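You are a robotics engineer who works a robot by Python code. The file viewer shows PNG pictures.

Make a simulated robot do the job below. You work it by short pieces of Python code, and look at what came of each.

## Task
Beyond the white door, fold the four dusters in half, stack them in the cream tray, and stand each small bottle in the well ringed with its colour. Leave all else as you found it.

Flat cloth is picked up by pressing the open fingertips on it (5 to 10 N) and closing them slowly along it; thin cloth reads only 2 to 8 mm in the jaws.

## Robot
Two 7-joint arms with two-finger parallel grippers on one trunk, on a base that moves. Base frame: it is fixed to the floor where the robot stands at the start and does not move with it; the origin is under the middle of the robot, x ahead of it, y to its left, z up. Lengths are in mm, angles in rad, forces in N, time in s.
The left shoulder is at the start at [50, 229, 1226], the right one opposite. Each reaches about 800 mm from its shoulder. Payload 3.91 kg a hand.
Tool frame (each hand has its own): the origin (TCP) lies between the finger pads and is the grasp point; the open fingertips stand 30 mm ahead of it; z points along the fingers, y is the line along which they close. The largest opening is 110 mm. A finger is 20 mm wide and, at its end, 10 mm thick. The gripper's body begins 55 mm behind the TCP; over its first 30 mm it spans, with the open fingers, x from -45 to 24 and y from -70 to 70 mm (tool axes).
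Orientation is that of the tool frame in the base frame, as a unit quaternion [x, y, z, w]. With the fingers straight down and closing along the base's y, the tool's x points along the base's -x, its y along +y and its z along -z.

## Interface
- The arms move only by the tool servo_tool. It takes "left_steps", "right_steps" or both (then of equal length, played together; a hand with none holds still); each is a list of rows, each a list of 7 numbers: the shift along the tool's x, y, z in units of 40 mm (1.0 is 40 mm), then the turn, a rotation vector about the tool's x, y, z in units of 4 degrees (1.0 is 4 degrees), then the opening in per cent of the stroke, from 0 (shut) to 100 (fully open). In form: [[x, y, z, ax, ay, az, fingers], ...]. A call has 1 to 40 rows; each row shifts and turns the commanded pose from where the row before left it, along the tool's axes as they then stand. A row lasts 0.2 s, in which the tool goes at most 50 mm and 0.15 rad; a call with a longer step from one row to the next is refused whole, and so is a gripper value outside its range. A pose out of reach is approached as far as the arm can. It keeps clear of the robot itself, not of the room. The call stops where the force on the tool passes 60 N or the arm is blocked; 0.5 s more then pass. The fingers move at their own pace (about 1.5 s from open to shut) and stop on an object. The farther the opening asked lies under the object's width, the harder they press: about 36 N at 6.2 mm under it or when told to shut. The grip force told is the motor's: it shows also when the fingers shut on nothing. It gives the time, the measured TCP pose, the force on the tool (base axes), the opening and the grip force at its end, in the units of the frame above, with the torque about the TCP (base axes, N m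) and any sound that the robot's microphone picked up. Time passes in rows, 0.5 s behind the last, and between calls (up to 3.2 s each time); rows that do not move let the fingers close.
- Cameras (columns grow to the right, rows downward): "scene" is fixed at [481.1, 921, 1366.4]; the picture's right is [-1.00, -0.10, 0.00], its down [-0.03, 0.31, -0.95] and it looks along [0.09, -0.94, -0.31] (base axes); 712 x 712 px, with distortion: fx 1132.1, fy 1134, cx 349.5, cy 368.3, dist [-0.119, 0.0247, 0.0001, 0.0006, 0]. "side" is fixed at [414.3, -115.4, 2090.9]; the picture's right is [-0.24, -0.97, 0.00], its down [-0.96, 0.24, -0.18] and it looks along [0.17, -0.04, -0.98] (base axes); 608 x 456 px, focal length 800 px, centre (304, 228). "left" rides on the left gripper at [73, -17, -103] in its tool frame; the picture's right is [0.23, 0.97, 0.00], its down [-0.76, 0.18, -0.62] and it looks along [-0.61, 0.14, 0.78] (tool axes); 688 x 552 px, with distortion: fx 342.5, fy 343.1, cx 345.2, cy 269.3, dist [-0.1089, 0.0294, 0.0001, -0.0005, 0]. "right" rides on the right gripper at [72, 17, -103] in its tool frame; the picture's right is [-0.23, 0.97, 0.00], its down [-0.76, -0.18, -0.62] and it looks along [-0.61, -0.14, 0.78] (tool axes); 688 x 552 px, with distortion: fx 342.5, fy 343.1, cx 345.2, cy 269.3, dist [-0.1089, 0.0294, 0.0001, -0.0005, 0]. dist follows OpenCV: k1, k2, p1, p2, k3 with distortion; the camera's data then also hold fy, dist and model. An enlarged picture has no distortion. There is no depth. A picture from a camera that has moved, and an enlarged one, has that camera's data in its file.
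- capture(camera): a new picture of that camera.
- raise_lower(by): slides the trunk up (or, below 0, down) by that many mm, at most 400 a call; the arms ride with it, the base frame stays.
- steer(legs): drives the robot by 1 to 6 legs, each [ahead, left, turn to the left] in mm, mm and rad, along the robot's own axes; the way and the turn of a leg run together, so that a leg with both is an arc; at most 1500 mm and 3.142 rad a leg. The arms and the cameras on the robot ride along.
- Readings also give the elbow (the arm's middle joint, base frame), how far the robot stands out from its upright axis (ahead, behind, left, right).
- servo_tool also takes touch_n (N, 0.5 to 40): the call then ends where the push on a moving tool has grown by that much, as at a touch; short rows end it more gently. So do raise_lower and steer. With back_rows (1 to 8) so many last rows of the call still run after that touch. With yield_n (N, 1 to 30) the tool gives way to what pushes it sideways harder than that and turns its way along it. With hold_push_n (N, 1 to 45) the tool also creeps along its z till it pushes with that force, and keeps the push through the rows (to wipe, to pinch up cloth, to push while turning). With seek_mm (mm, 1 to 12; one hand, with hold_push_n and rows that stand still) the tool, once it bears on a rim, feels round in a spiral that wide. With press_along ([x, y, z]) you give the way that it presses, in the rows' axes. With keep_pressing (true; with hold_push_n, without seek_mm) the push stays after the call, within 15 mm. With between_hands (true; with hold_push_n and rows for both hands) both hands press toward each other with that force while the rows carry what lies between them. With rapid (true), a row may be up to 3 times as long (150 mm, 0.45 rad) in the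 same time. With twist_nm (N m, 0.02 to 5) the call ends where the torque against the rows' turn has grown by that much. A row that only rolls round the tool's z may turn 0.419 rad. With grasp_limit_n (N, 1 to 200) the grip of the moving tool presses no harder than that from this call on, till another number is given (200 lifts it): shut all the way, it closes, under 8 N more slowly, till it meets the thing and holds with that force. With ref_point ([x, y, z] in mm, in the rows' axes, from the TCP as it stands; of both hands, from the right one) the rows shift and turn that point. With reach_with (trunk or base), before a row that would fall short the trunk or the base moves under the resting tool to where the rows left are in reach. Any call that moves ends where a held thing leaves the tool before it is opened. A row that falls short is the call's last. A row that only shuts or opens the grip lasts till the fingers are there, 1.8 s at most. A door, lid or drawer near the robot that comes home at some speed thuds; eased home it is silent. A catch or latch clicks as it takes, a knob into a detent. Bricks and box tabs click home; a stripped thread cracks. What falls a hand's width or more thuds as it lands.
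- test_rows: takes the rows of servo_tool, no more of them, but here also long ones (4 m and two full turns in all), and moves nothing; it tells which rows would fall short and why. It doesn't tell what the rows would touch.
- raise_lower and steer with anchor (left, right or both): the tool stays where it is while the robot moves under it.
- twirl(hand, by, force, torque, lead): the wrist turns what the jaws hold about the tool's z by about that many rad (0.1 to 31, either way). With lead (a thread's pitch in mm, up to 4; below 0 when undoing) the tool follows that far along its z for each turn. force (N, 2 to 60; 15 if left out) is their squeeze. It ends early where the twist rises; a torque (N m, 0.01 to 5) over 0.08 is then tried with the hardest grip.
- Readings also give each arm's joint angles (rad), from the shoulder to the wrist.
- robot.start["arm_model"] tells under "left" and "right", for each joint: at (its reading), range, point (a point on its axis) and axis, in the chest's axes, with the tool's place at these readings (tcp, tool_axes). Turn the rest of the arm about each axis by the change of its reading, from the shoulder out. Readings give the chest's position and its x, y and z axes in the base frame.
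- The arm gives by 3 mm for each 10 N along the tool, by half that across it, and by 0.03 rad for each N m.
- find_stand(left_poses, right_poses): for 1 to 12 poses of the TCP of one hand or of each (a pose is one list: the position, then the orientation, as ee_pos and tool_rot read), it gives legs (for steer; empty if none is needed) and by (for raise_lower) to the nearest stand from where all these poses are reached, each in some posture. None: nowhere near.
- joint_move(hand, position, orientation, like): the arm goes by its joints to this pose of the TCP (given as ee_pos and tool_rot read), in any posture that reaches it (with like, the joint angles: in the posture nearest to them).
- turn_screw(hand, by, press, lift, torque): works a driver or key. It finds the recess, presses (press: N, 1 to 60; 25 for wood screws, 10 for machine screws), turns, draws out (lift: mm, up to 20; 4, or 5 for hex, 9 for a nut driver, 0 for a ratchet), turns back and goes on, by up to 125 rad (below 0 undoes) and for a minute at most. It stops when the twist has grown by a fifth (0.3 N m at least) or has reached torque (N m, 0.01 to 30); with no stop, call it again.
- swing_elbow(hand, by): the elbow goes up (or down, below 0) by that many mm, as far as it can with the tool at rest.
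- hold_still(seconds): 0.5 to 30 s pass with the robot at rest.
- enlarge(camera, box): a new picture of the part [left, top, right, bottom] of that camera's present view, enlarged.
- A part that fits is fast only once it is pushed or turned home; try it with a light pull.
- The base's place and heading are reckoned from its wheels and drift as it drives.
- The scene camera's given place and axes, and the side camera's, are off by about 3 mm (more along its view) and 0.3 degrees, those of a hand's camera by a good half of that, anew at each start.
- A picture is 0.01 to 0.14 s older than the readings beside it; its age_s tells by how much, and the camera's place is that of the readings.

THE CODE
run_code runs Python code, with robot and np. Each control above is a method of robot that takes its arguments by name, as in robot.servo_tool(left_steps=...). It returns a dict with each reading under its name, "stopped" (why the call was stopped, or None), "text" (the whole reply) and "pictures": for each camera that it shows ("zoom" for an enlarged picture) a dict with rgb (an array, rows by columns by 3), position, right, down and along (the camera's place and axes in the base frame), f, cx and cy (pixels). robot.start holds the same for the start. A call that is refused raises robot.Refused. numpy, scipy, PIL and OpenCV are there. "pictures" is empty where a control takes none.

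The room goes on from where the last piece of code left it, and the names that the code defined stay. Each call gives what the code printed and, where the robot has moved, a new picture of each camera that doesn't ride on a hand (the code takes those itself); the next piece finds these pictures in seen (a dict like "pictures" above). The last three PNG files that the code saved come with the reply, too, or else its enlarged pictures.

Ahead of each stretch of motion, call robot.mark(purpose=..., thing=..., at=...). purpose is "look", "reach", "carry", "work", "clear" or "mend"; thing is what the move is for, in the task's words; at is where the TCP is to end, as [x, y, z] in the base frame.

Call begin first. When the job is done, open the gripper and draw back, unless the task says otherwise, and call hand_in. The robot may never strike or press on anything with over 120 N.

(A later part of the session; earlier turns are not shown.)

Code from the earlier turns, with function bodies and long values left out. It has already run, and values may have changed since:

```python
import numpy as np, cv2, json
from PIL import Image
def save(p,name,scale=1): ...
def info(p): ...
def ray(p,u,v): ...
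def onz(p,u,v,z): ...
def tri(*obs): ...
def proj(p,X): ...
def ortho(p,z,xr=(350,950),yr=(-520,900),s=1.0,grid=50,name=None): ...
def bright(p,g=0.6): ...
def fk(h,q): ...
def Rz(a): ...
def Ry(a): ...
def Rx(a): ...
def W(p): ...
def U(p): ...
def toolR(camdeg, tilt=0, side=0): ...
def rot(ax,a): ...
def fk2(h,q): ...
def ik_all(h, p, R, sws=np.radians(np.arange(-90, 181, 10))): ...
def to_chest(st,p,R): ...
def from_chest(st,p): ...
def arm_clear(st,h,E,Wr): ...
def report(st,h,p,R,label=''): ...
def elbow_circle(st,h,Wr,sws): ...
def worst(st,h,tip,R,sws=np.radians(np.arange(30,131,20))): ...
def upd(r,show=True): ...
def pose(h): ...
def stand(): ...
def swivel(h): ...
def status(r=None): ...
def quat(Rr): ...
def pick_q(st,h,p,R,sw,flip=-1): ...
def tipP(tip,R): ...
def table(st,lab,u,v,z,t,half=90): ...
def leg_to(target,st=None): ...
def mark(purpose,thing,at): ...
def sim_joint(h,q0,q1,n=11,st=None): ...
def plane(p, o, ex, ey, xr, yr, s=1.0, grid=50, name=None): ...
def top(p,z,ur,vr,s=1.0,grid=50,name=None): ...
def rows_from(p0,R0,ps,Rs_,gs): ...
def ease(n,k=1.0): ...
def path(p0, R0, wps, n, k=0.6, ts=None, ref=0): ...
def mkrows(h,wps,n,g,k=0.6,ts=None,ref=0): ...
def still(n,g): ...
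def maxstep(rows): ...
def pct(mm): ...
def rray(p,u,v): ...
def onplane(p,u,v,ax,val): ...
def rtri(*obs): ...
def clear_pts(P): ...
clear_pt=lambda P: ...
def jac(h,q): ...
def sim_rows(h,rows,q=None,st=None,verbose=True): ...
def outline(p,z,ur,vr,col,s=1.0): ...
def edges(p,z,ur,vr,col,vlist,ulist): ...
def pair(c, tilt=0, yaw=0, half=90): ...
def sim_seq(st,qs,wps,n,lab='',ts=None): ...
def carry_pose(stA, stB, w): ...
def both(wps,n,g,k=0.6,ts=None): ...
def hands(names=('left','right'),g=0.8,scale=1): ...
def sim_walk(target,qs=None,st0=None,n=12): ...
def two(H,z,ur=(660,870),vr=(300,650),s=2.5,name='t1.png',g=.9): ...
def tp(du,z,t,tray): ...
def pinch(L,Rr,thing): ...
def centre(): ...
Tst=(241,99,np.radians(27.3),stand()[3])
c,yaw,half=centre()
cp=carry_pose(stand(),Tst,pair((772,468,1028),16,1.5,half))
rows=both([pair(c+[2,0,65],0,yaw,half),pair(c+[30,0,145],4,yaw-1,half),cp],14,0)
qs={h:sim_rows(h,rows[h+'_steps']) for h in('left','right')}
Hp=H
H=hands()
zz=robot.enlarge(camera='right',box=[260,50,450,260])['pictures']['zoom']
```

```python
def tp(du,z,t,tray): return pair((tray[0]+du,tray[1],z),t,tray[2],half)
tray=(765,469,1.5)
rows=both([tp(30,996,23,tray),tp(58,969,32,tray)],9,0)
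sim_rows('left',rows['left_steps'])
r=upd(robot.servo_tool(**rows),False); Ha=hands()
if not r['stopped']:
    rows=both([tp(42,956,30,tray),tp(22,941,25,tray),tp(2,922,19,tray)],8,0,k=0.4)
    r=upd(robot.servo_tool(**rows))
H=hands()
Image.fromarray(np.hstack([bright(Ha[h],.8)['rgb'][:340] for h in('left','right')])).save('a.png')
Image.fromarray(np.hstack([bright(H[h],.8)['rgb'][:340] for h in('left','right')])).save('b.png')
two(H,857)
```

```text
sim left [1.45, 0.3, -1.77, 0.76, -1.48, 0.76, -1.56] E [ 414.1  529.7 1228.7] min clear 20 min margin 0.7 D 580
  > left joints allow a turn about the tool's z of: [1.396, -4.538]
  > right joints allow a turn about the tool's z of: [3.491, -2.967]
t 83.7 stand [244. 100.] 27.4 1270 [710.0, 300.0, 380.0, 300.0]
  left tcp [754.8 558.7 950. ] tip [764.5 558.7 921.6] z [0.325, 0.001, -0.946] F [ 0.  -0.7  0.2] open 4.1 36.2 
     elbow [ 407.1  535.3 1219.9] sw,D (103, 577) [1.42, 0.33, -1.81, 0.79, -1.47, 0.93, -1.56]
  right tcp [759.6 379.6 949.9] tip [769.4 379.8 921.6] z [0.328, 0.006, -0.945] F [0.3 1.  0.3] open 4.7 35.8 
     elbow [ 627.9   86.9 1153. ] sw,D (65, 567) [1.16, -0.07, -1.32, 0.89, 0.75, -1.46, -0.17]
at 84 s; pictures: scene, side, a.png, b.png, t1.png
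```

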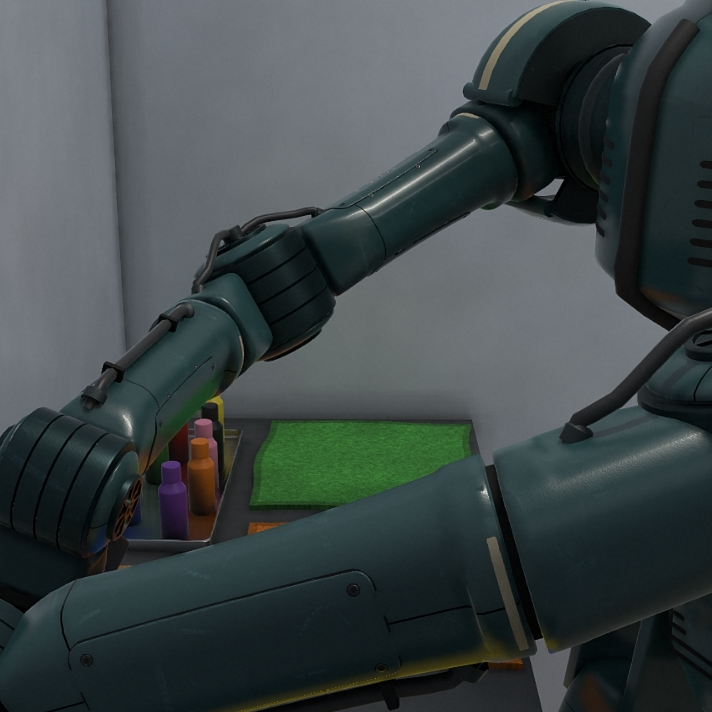

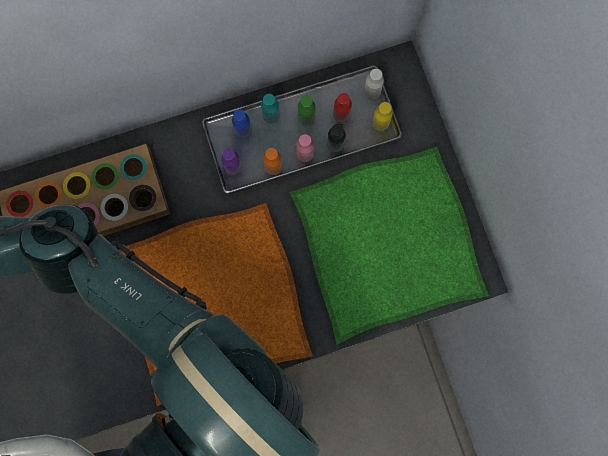

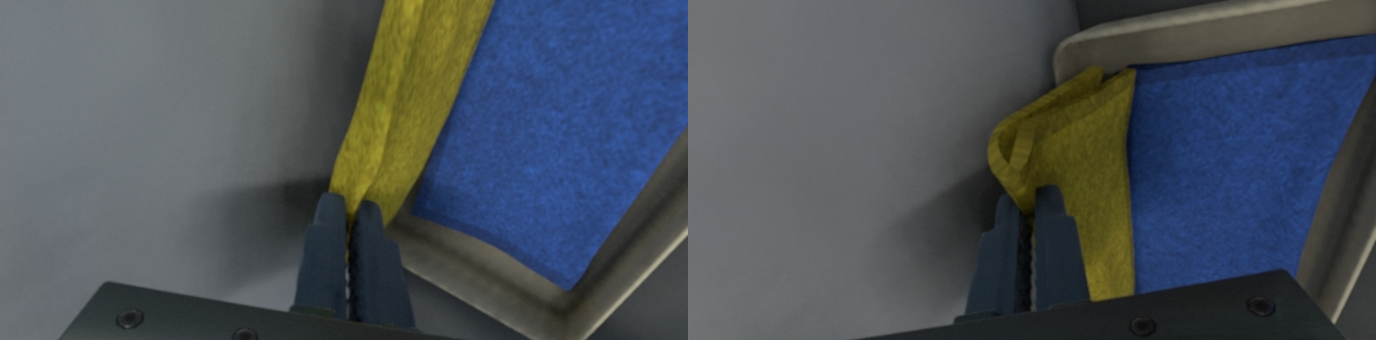

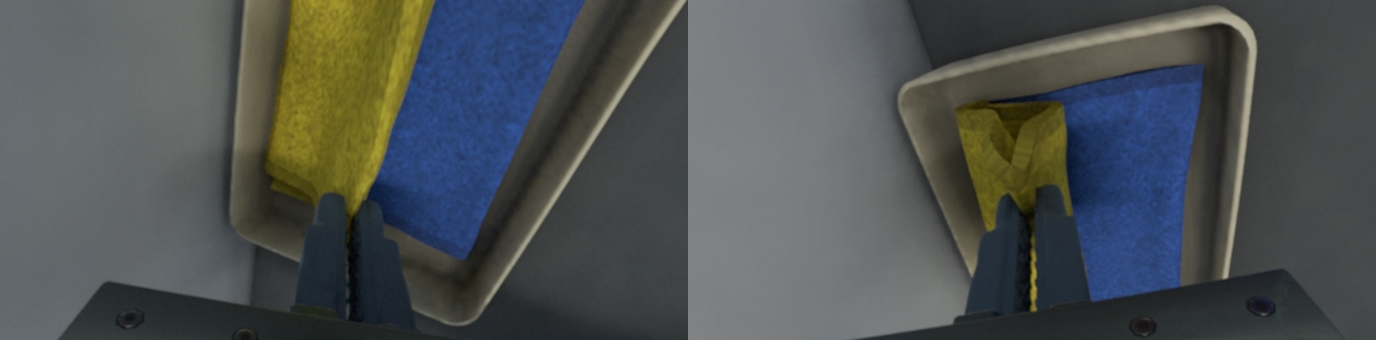

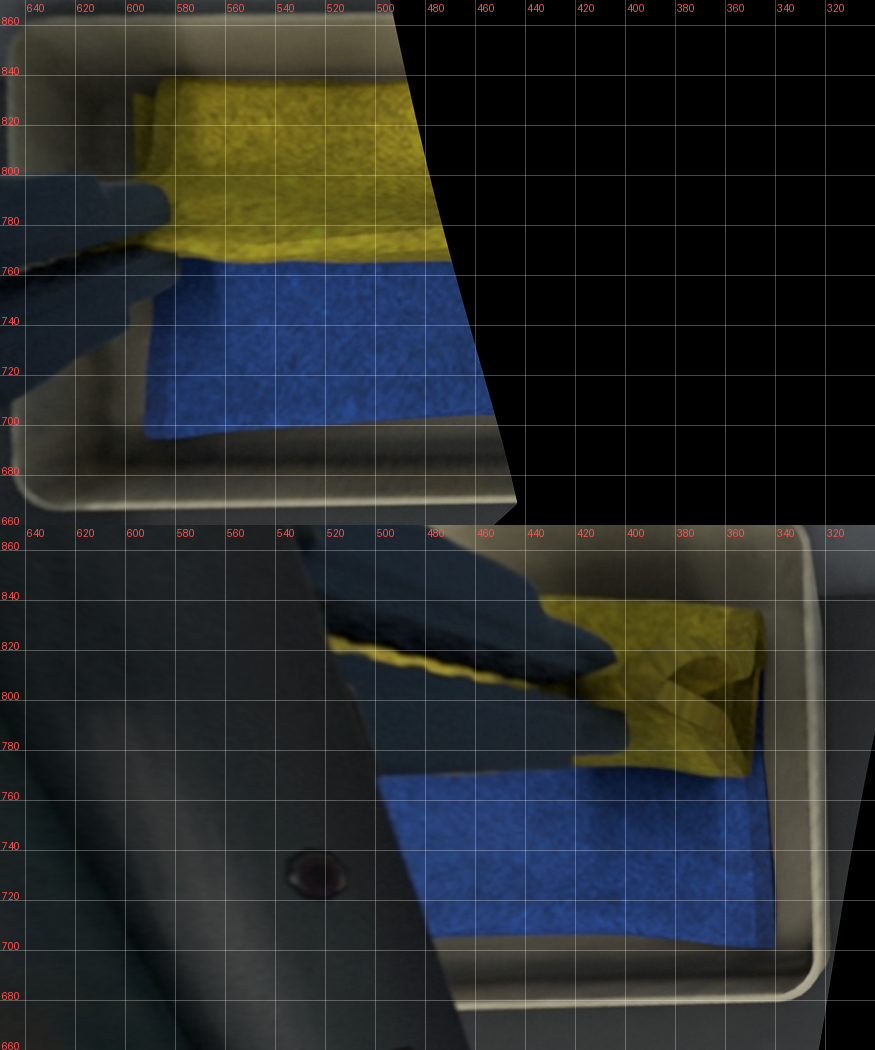

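```python
zz=robot.enlarge(camera='right',box=[250,80,400,210])['pictures']['zoom']; save(bright(zz,.7),'zz.png')
zl_=robot.enlarge(camera='left',box=[230,90,390,220])['pictures']['zoom']; save(bright(zl_,.7),'zl.png')
```

```text
at 84 s; pictures: zz.png, zl.png
```

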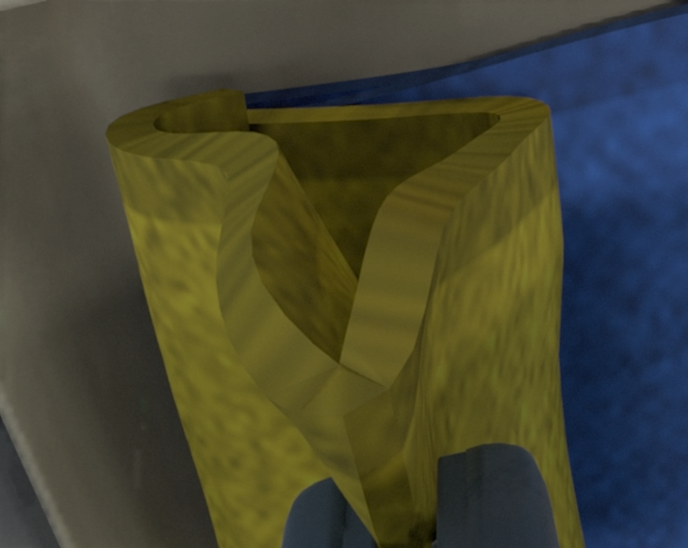

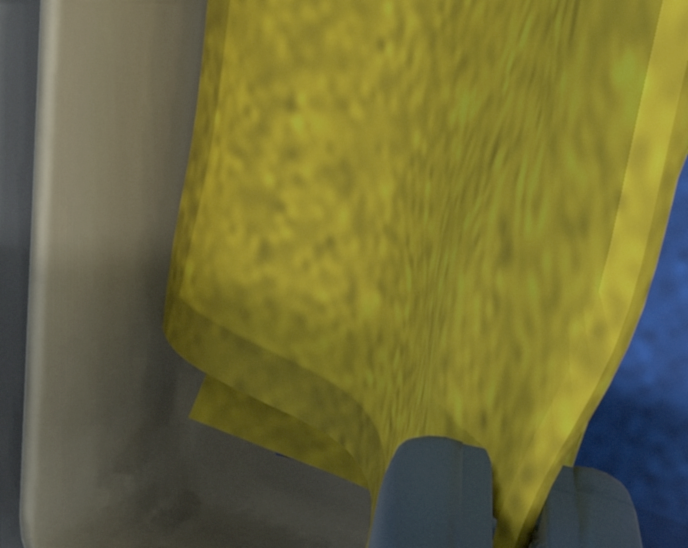

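```python
rows=both([tp(-22,922,11,tray),tp(-44,914,4,tray)],7,0,k=0.5)
sim_rows('left',rows['left_steps'])
r=upd(robot.servo_tool(**rows)); H=hands()
Image.fromarray(np.hstack([bright(H[h],.8)['rgb'][:340] for h in('left','right')])).save('b.png')
zz=robot.enlarge(camera='right',box=[170,70,400,230])['pictures']['zoom']; save(bright(zz,.7),'zz.png')
two(H,857)
```

```text
sim left [1.43, 0.28, -1.85, 0.71, -1.42, 1.19, -1.6] E [ 418.4  522.8 1221.7] min clear 20 min margin 0.67 D 586
  > left joints allow a turn about the tool's z of: [1.396, -4.538]
  > right joints allow a turn about the tool's z of: [3.491, -2.793]
t 85.6 stand [244.1  99.9] 27.4 1270 [690.0, 300.0, 360.0, 300.0]
  left tcp [717.  558.  943.7] tip [719.1 558.1 913.8] z [0.069, 0.005, -0.998] F [-0.3 -0.3  0. ] open 4.1 36.0 
     elbow [ 418.2  523.3 1222. ] sw,D (104, 586) [1.43, 0.28, -1.85, 0.71, -1.42, 1.19, -1.59]
  right tcp [721.3 380.  944.3] tip [723.3 380.  914.4] z [0.066, -0.0, -0.998] F [0.  0.5 0.1] open 4.7 36.2 
     elbow [ 621.3   92.6 1148.9] sw,D (59, 574) [1.14, -0.1, -1.2, 0.83, 0.92, -1.54, -0.26]
at 87 s; pictures: scene, side, b.png, zz.png, t1.png
```

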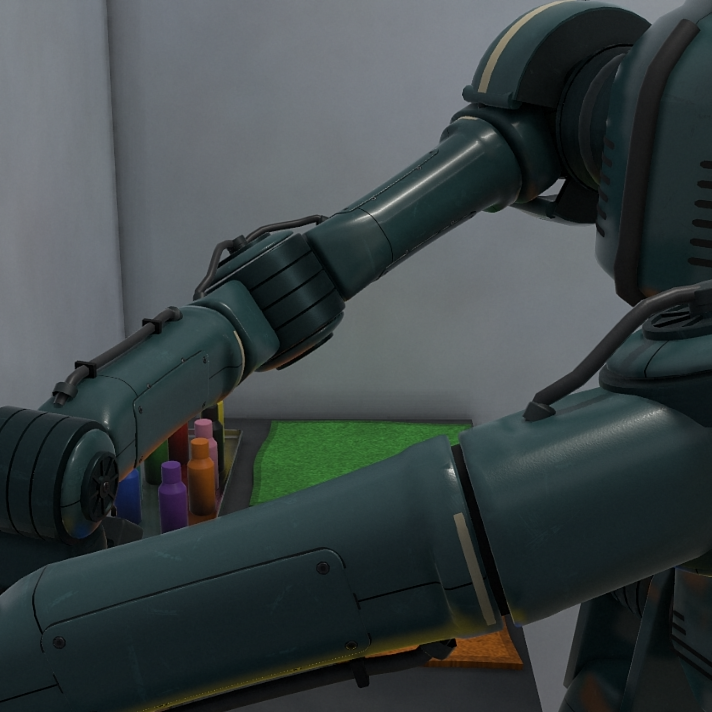

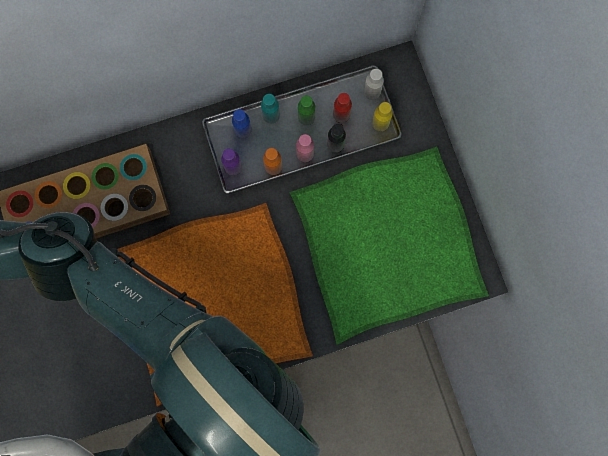

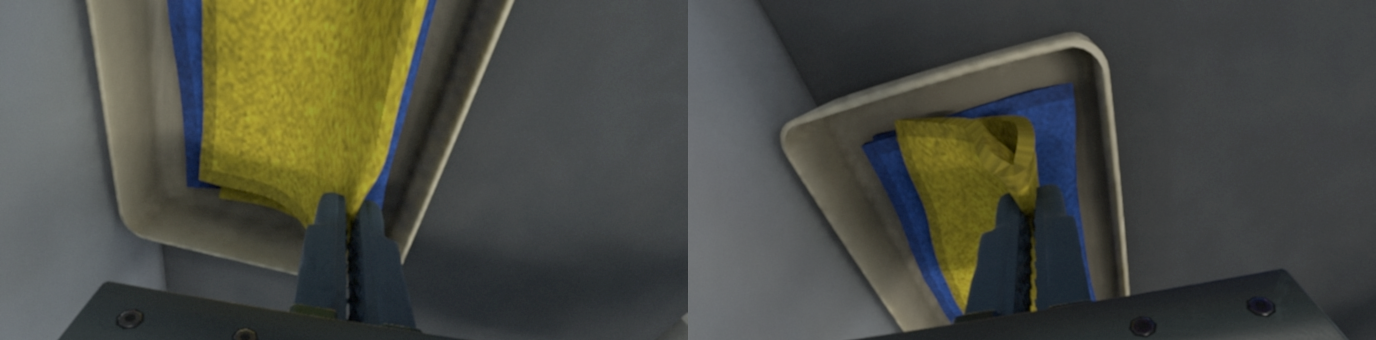

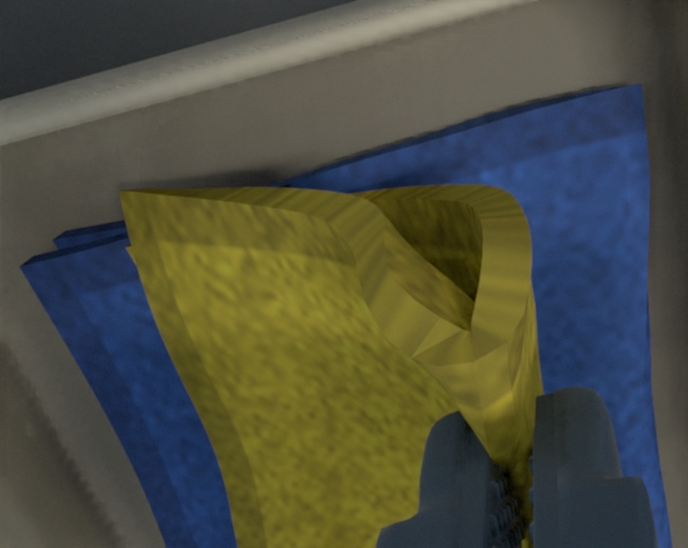

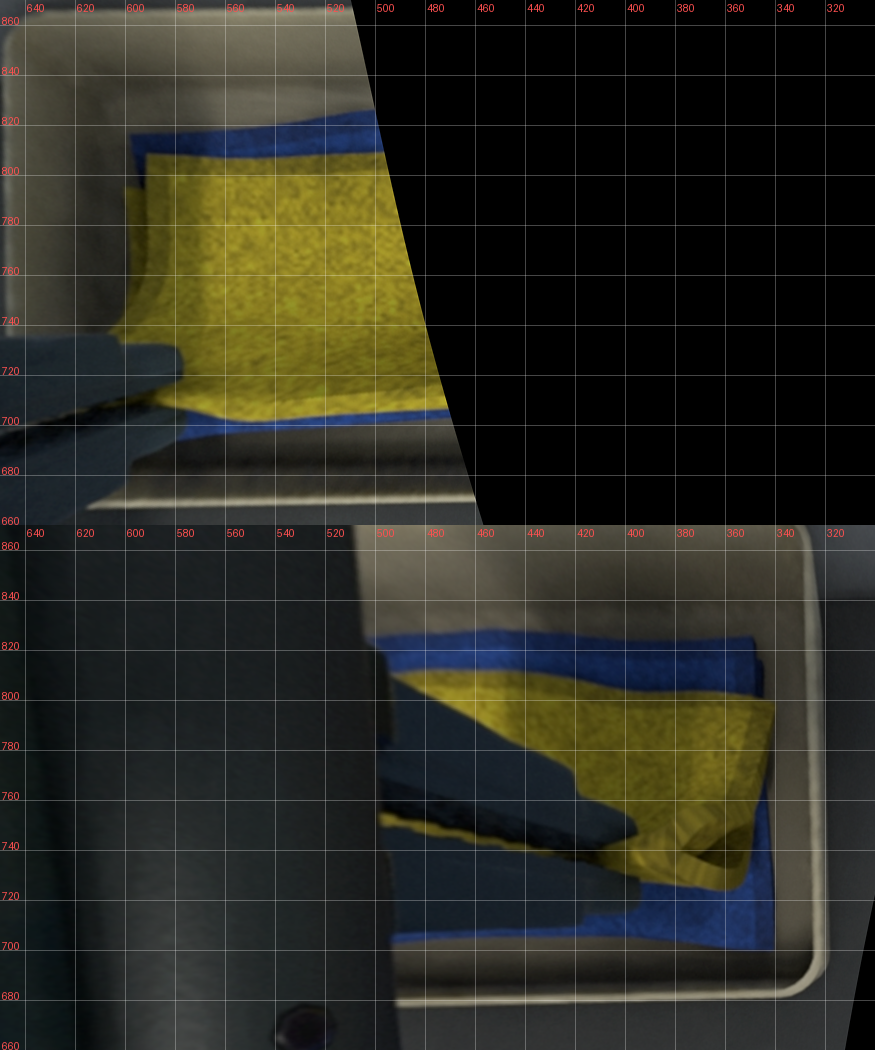

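```python
mark('mend','yellow duster',(800,558,995))
rows=both([tp(-5,950,14,tray),tp(28,968,23,tray),tp(52,969,29,tray)],9,0,k=0.7)
sim_rows('left',rows['left_steps'])
r=upd(robot.servo_tool(**rows)); H=hands()
Image.fromarray(np.hstack([bright(H[h],.8)['rgb'][:340] for h in('left','right')])).save('b.png')
zz=robot.enlarge(camera='right',box=[260,40,480,220])['pictures']['zoom']; save(bright(zz,.7),'zz.png')
two(H,857)
```

```text
sim left [1.45, 0.29, -1.76, 0.74, -1.48, 0.83, -1.57] E [ 416.7  526.7 1230.6] min clear 21 min margin 0.68 D 583
  > left joints allow a turn about the tool's z of: [1.396, -4.538]
  > right joints allow a turn about the tool's z of: [3.491, -2.967]
t 89.5 stand [244. 100.] 27.6 1271 [740.0, 300.0, 370.0, 300.0]
  left tcp [799.5 557.6 995.7] tip [814.1 558.  969.5] z [0.486, 0.012, -0.874] F [-0.7 -1.   0.1] open 4.1 35.9 
     elbow [ 415.7  528.6 1230.2] sw,D (99, 582) [1.45, 0.3, -1.75, 0.75, -1.49, 0.83, -1.57]
  right tcp [804.9 378.7 995.8] tip [819.4 379.3 969.5] z [0.483, 0.021, -0.875] F [0.1 1.5 0.3] open 4.7 36.2 
     elbow [ 640.6   83.2 1178. ] sw,D (71, 565) [1.25, -0.04, -1.35, 0.9, 0.69, -1.44, -0.17]
at 91 s; pictures: scene, side, b.png, zz.png, t1.png
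```

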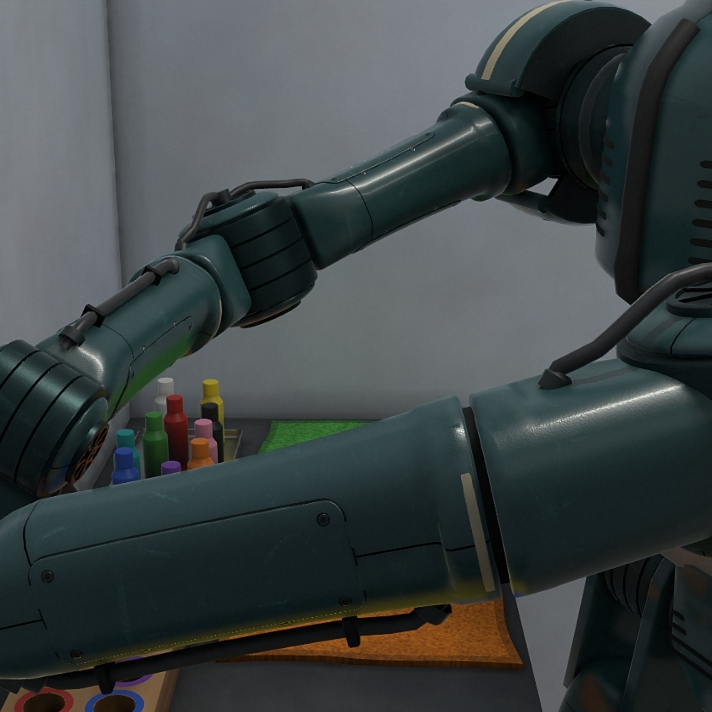

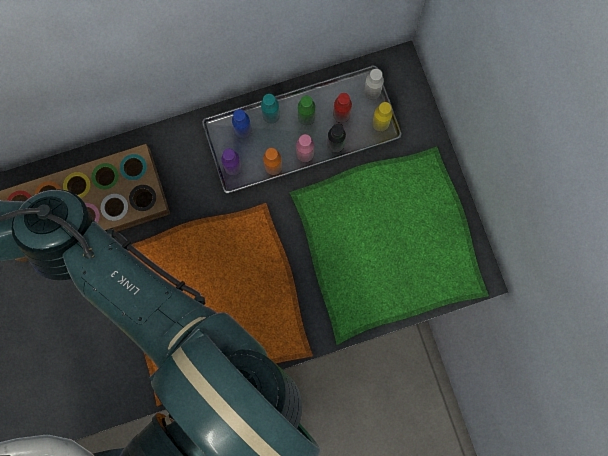

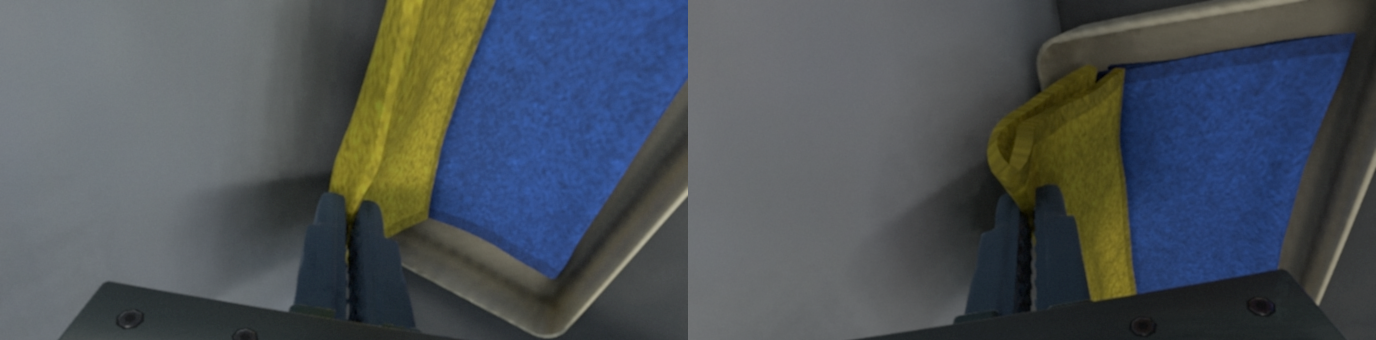

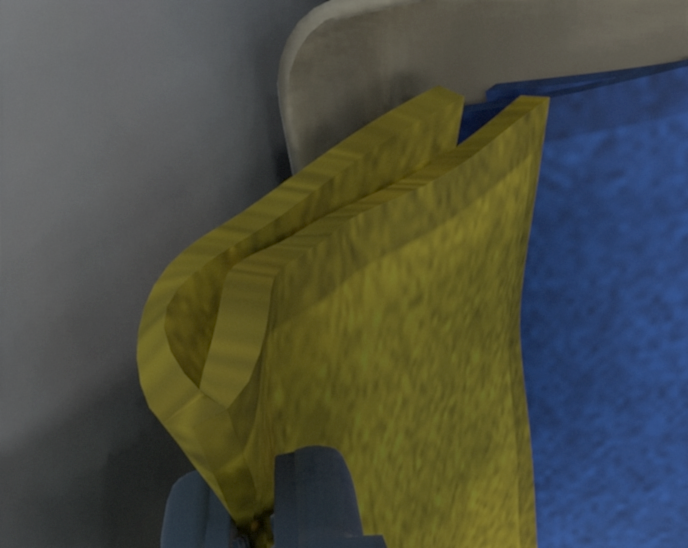

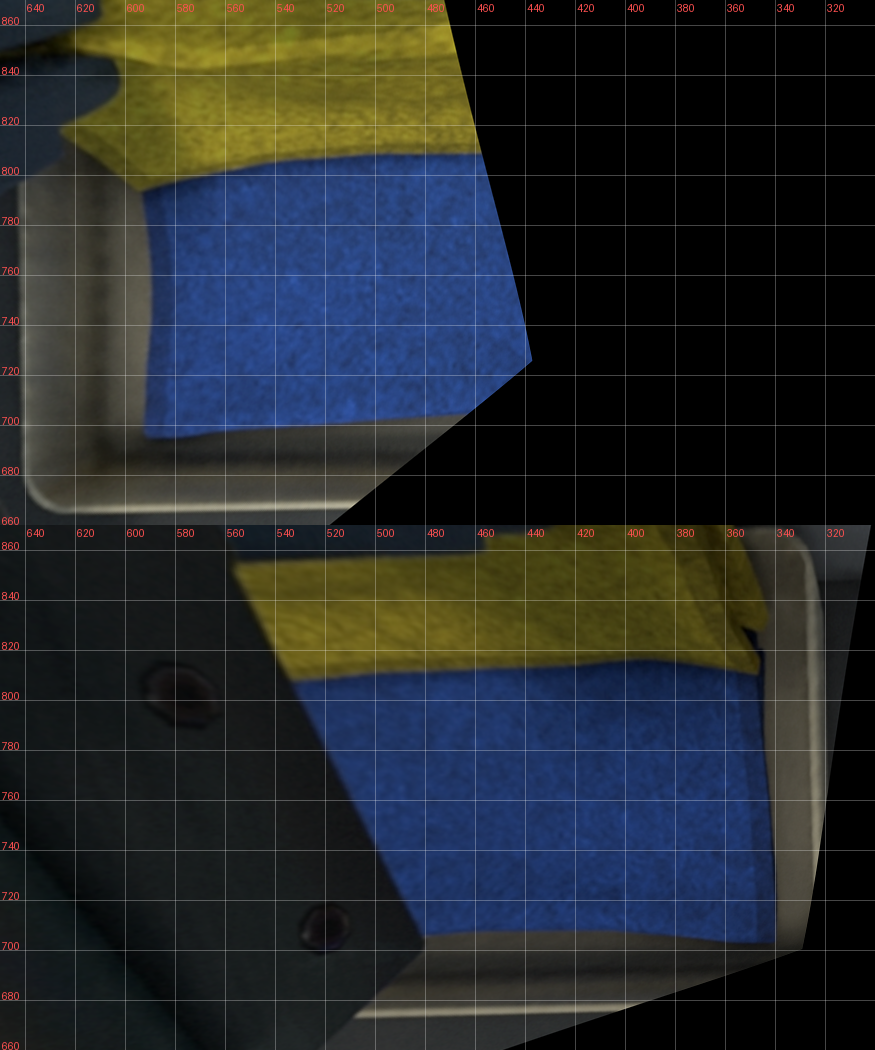

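```python
mark('carry','yellow duster',(716,558,895))
rows=both([tp(59,976,30,tray)],3,0); r=upd(robot.servo_tool(**rows),False)
rows=both([tp(43,968,26,tray),tp(21,957,20,tray),tp(-7,934,13,tray)],9,0,k=0.4)
r=upd(robot.servo_tool(**rows)); H=hands()
Image.fromarray(np.hstack([bright(H[h],.8)['rgb'][:340] for h in('left','right')])).save('b.png')
zz=robot.enlarge(camera='right',box=[220,60,420,220])['pictures']['zoom']; save(bright(zz,.7),'zz.png')
two(H,857)
```

```text
> left joints allow a turn about the tool's z of: [1.396, -4.538]
  > right joints allow a turn about the tool's z of: [3.491, -2.793]
t 94.3 stand [244. 100.] 27.6 1271 [710.0, 300.0, 360.0, 300.0]
  left tcp [749.2 558.2 963.4] tip [756.1 558.5 934.2] z [0.231, 0.008, -0.973] F [-0.3 -1.1  0.5] open 4.1 36.0 
     elbow [ 417.3  525.3 1225.8] sw,D (102, 584) [1.44, 0.28, -1.8, 0.72, -1.45, 1.07, -1.59]
  right tcp [753.8 379.3 962.6] tip [760.6 379.5 933.4] z [0.226, 0.006, -0.974] F [-0.2  1.2  0.1] open 4.7 36.3 
     elbow [ 630.1   88.  1160.1] sw,D (63, 570) [1.18, -0.07, -1.25, 0.87, 0.84, -1.51, -0.23]
at 94 s; pictures: scene, side, b.png, zz.png, t1.png
```

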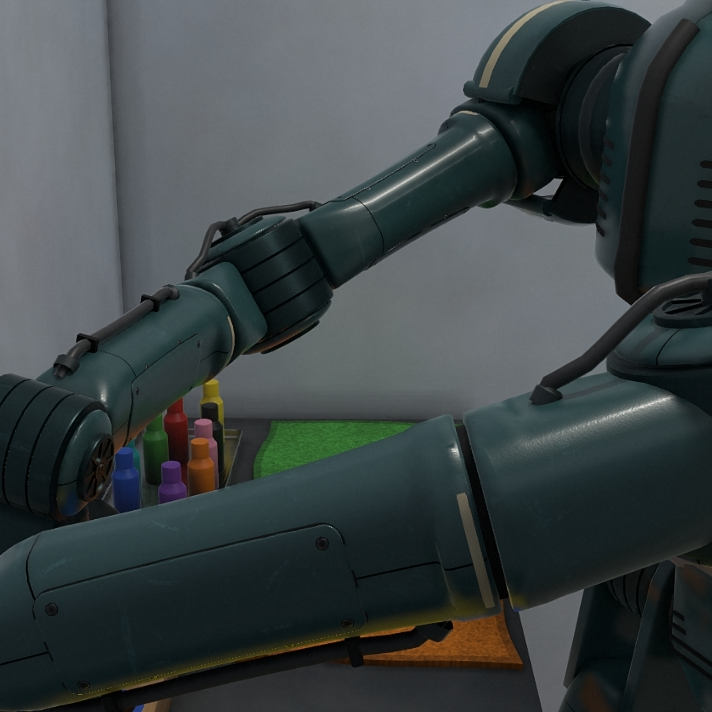

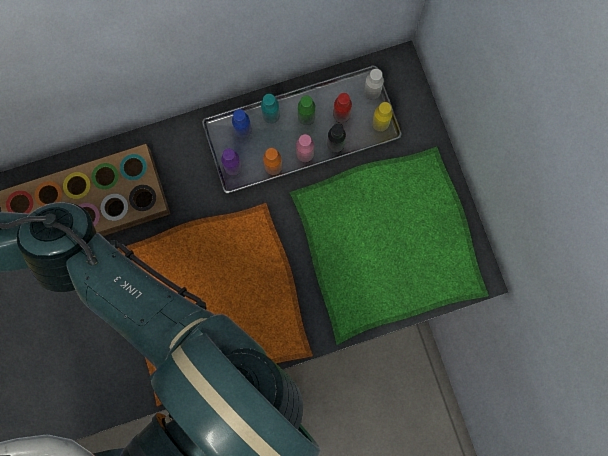

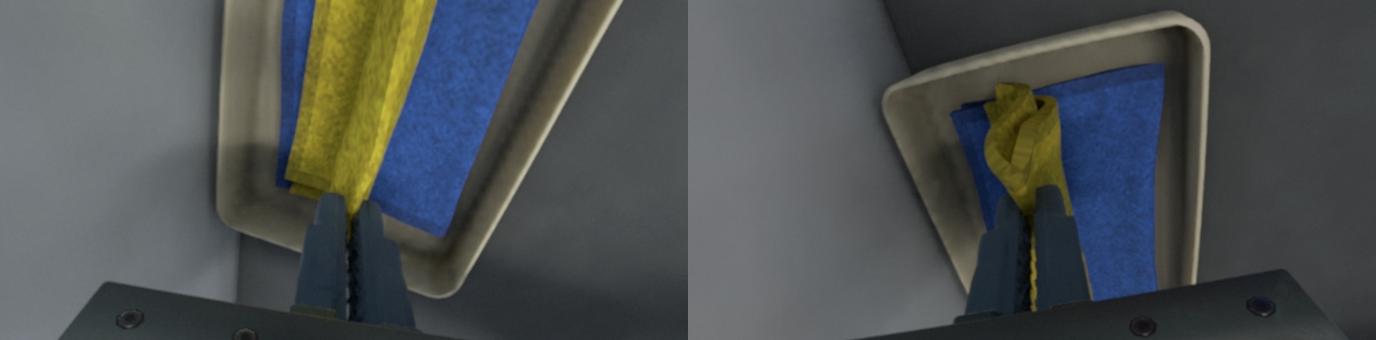

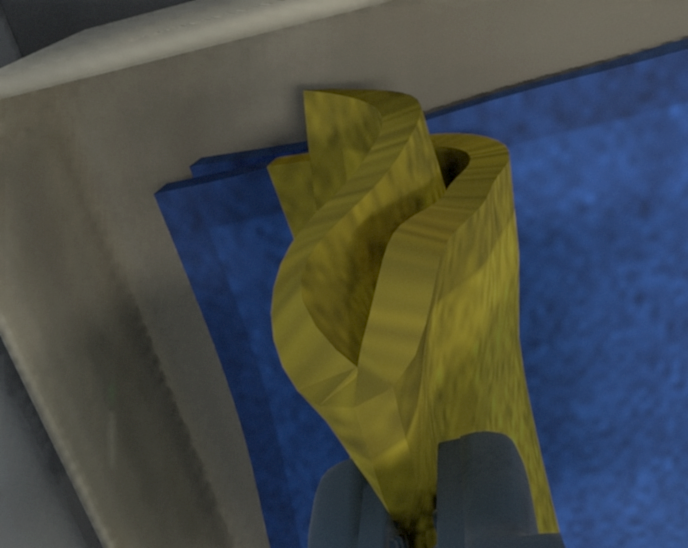

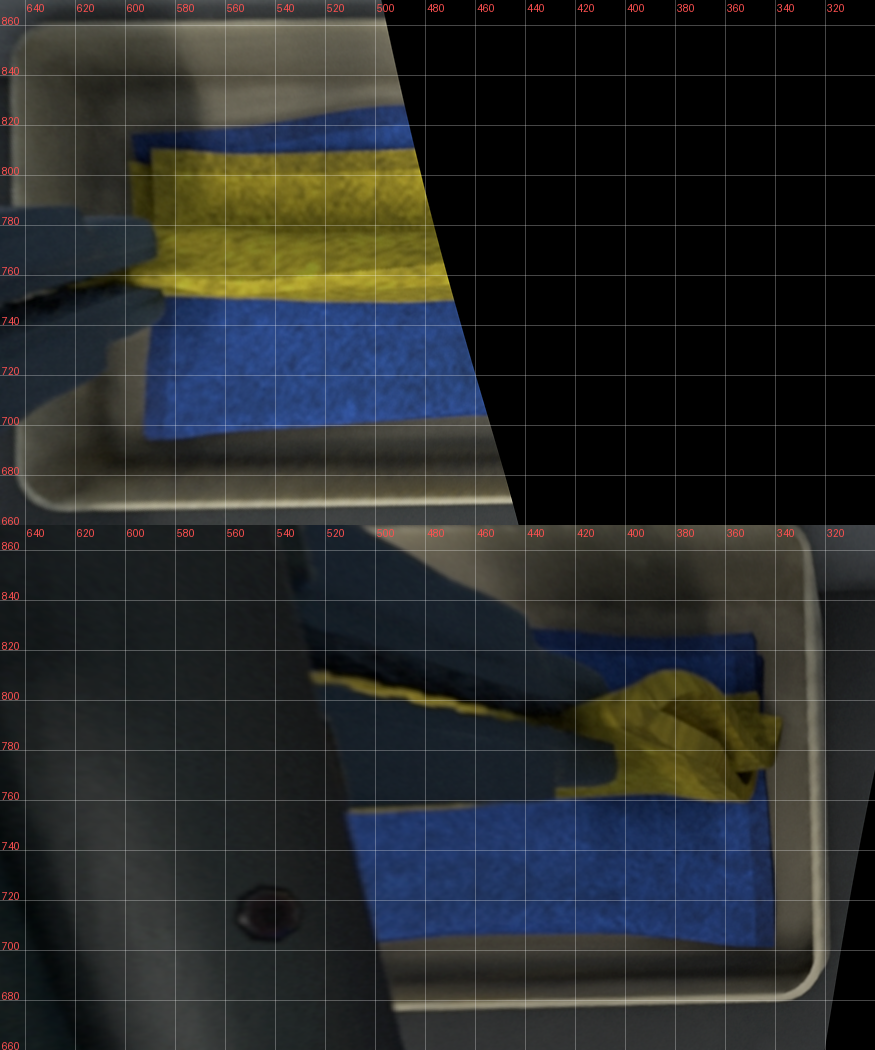

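```python
rows=both([tp(-10,915,16,tray),tp(-18,896,17,tray)],7,0,k=0.4)
sim_rows('left',rows['left_steps'])
r=upd(robot.servo_tool(**rows)); H=hands()
Image.fromarray(np.hstack([bright(H[h],.8)['rgb'][:340] for h in('left','right')])).save('b.png')
zz=robot.enlarge(camera='right',box=[220,60,420,220])['pictures']['zoom']; save(bright(zz,.7),'zz.png')
two(H,857)
```

```text
sim left [1.38, 0.36, -1.82, 0.84, -1.51, 0.92, -1.52] E [ 398.2  541.  1209.5] min clear 10 min margin 0.69 D 572
  > left joints allow a turn about the tool's z of: [1.396, -4.538]
  > right joints allow a turn about the tool's z of: [3.491, -2.967]
t 96.3 stand [244. 100.] 27.6 1271 [690.0, 300.0, 390.0, 300.0]
  left tcp [735.5 558.3 924.6] tip [744.1 558.5 895.9] z [0.289, 0.006, -0.957] F [-0.5 -1.1  0.2] open 4.1 36.6 
     elbow [ 398.6  540.9 1209. ] sw,D (102, 573) [1.38, 0.36, -1.82, 0.84, -1.51, 0.92, -1.53]
  right tcp [740.8 379.1 925. ] tip [749.4 379.3 896.3] z [0.289, 0.007, -0.957] F [0.  1.7 0.7] open 4.7 36.1 
     elbow [ 620.7   85.7 1139.1] sw,D (64, 566) [1.11, -0.08, -1.31, 0.9, 0.75, -1.45, -0.16]
at 96 s; pictures: scene, side, b.png, zz.png, t1.png
```

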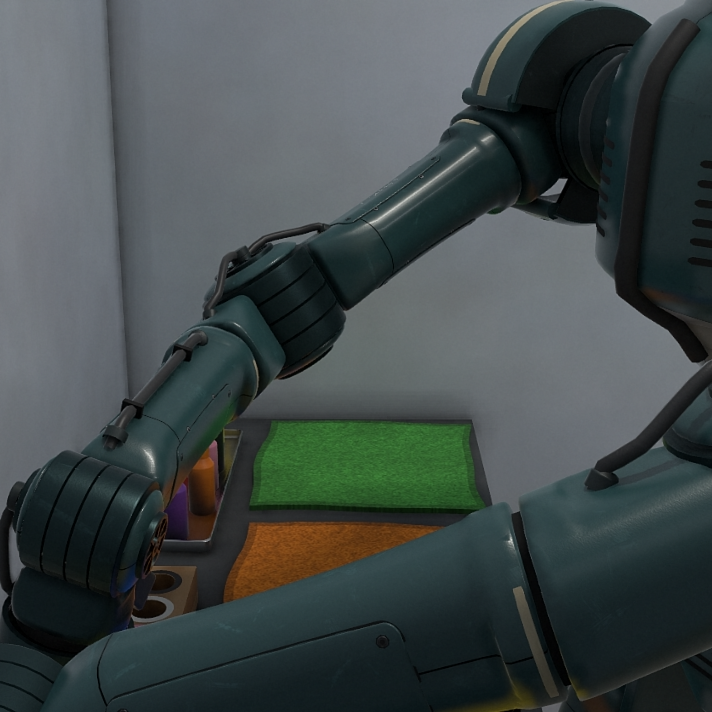

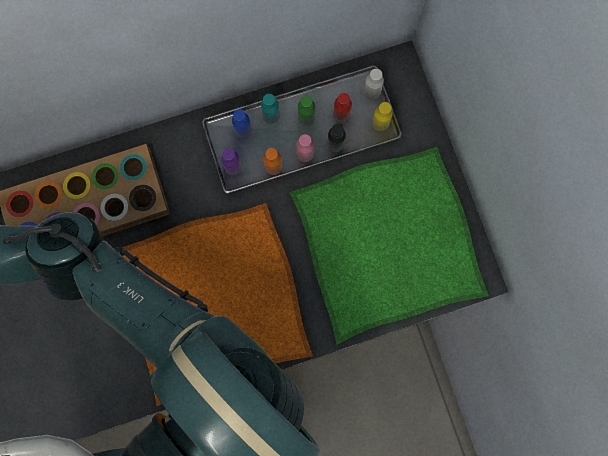

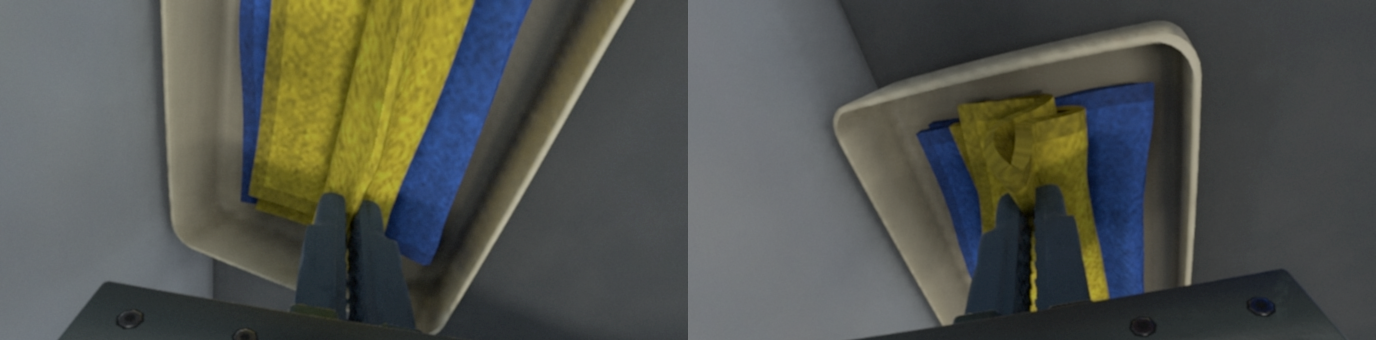

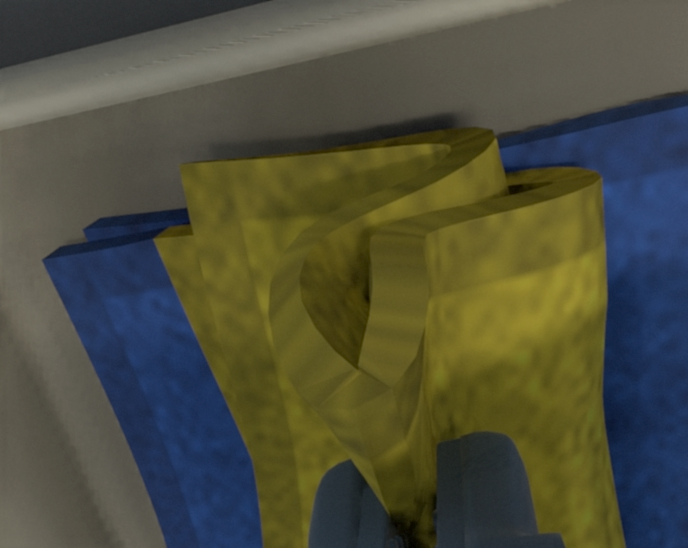

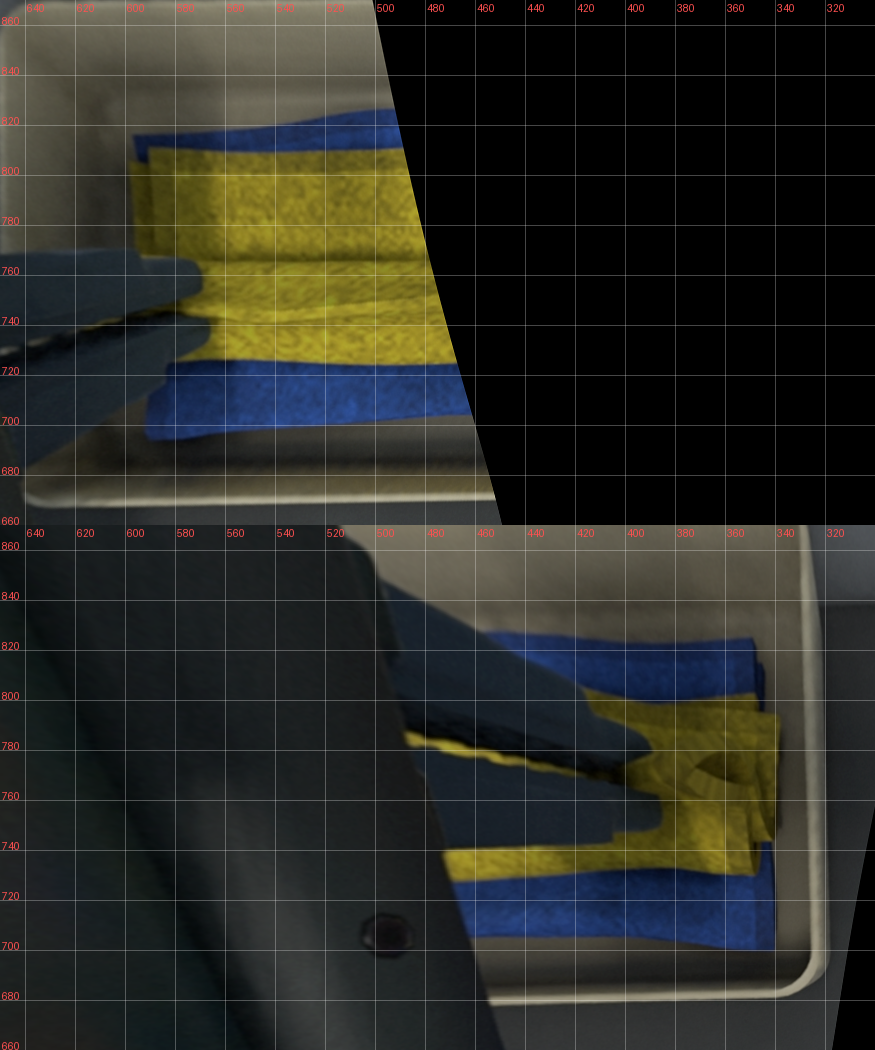

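```python
mark('mend','yellow duster',(716,558,895))
rows=both([tp(-2,945,14,tray),tp(32,976,23,tray),tp(58,979,29,tray)],10,0,k=0.8)
r=upd(robot.servo_tool(**rows),False)
rows=both([tp(58,967,29,tray),tp(44,961,24,tray),tp(22,952,18,tray),tp(-7,931,12,tray)],11,0,k=0.4)
sim_rows('left',rows['left_steps'])
r=upd(robot.servo_tool(**rows)); H=hands()
Image.fromarray(np.hstack([bright(H[h],.8)['rgb'][:340] for h in('left','right')])).save('b.png')
zz=robot.enlarge(camera='right',box=[220,60,420,220])['pictures']['zoom']; save(bright(zz,.7),'zz.png')
two(H,857)
```

```text
sim left [1.43, 0.26, -1.78, 0.67, -1.46, 1.1, -1.61] E [ 421.9  518.7 1222.1] min clear 38 min margin 0.6 D 588
  > left joints allow a turn about the tool's z of: [1.396, -4.538]
  > right joints allow a turn about the tool's z of: [3.491, -2.793]
t 101.6 stand [244.1 100. ] 27.4 1270 [710.0, 300.0, 360.0, 300.0]
  left tcp [749.6 558.4 959.9] tip [756.  558.5 930.6] z [0.214, 0.003, -0.977] F [-0.2 -0.7  0.2] open 4.1 35.9 
     elbow [ 420.   520.1 1221. ] sw,D (100, 588) [1.42, 0.26, -1.77, 0.68, -1.46, 1.09, -1.61]
  right tcp [753.6 379.6 960.6] tip [760.  379.7 931.3] z [0.212, 0.005, -0.977] F [ 0.4  1.  -0.1] open 4.7 36.0 
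     elbow [ 630.1   90.  1163.1] sw,D (65, 572) [1.19, -0.07, -1.28, 0.85, 0.87, -1.5, -0.24]
at 102 s; pictures: scene, side, b.png, zz.png, t1.png
```

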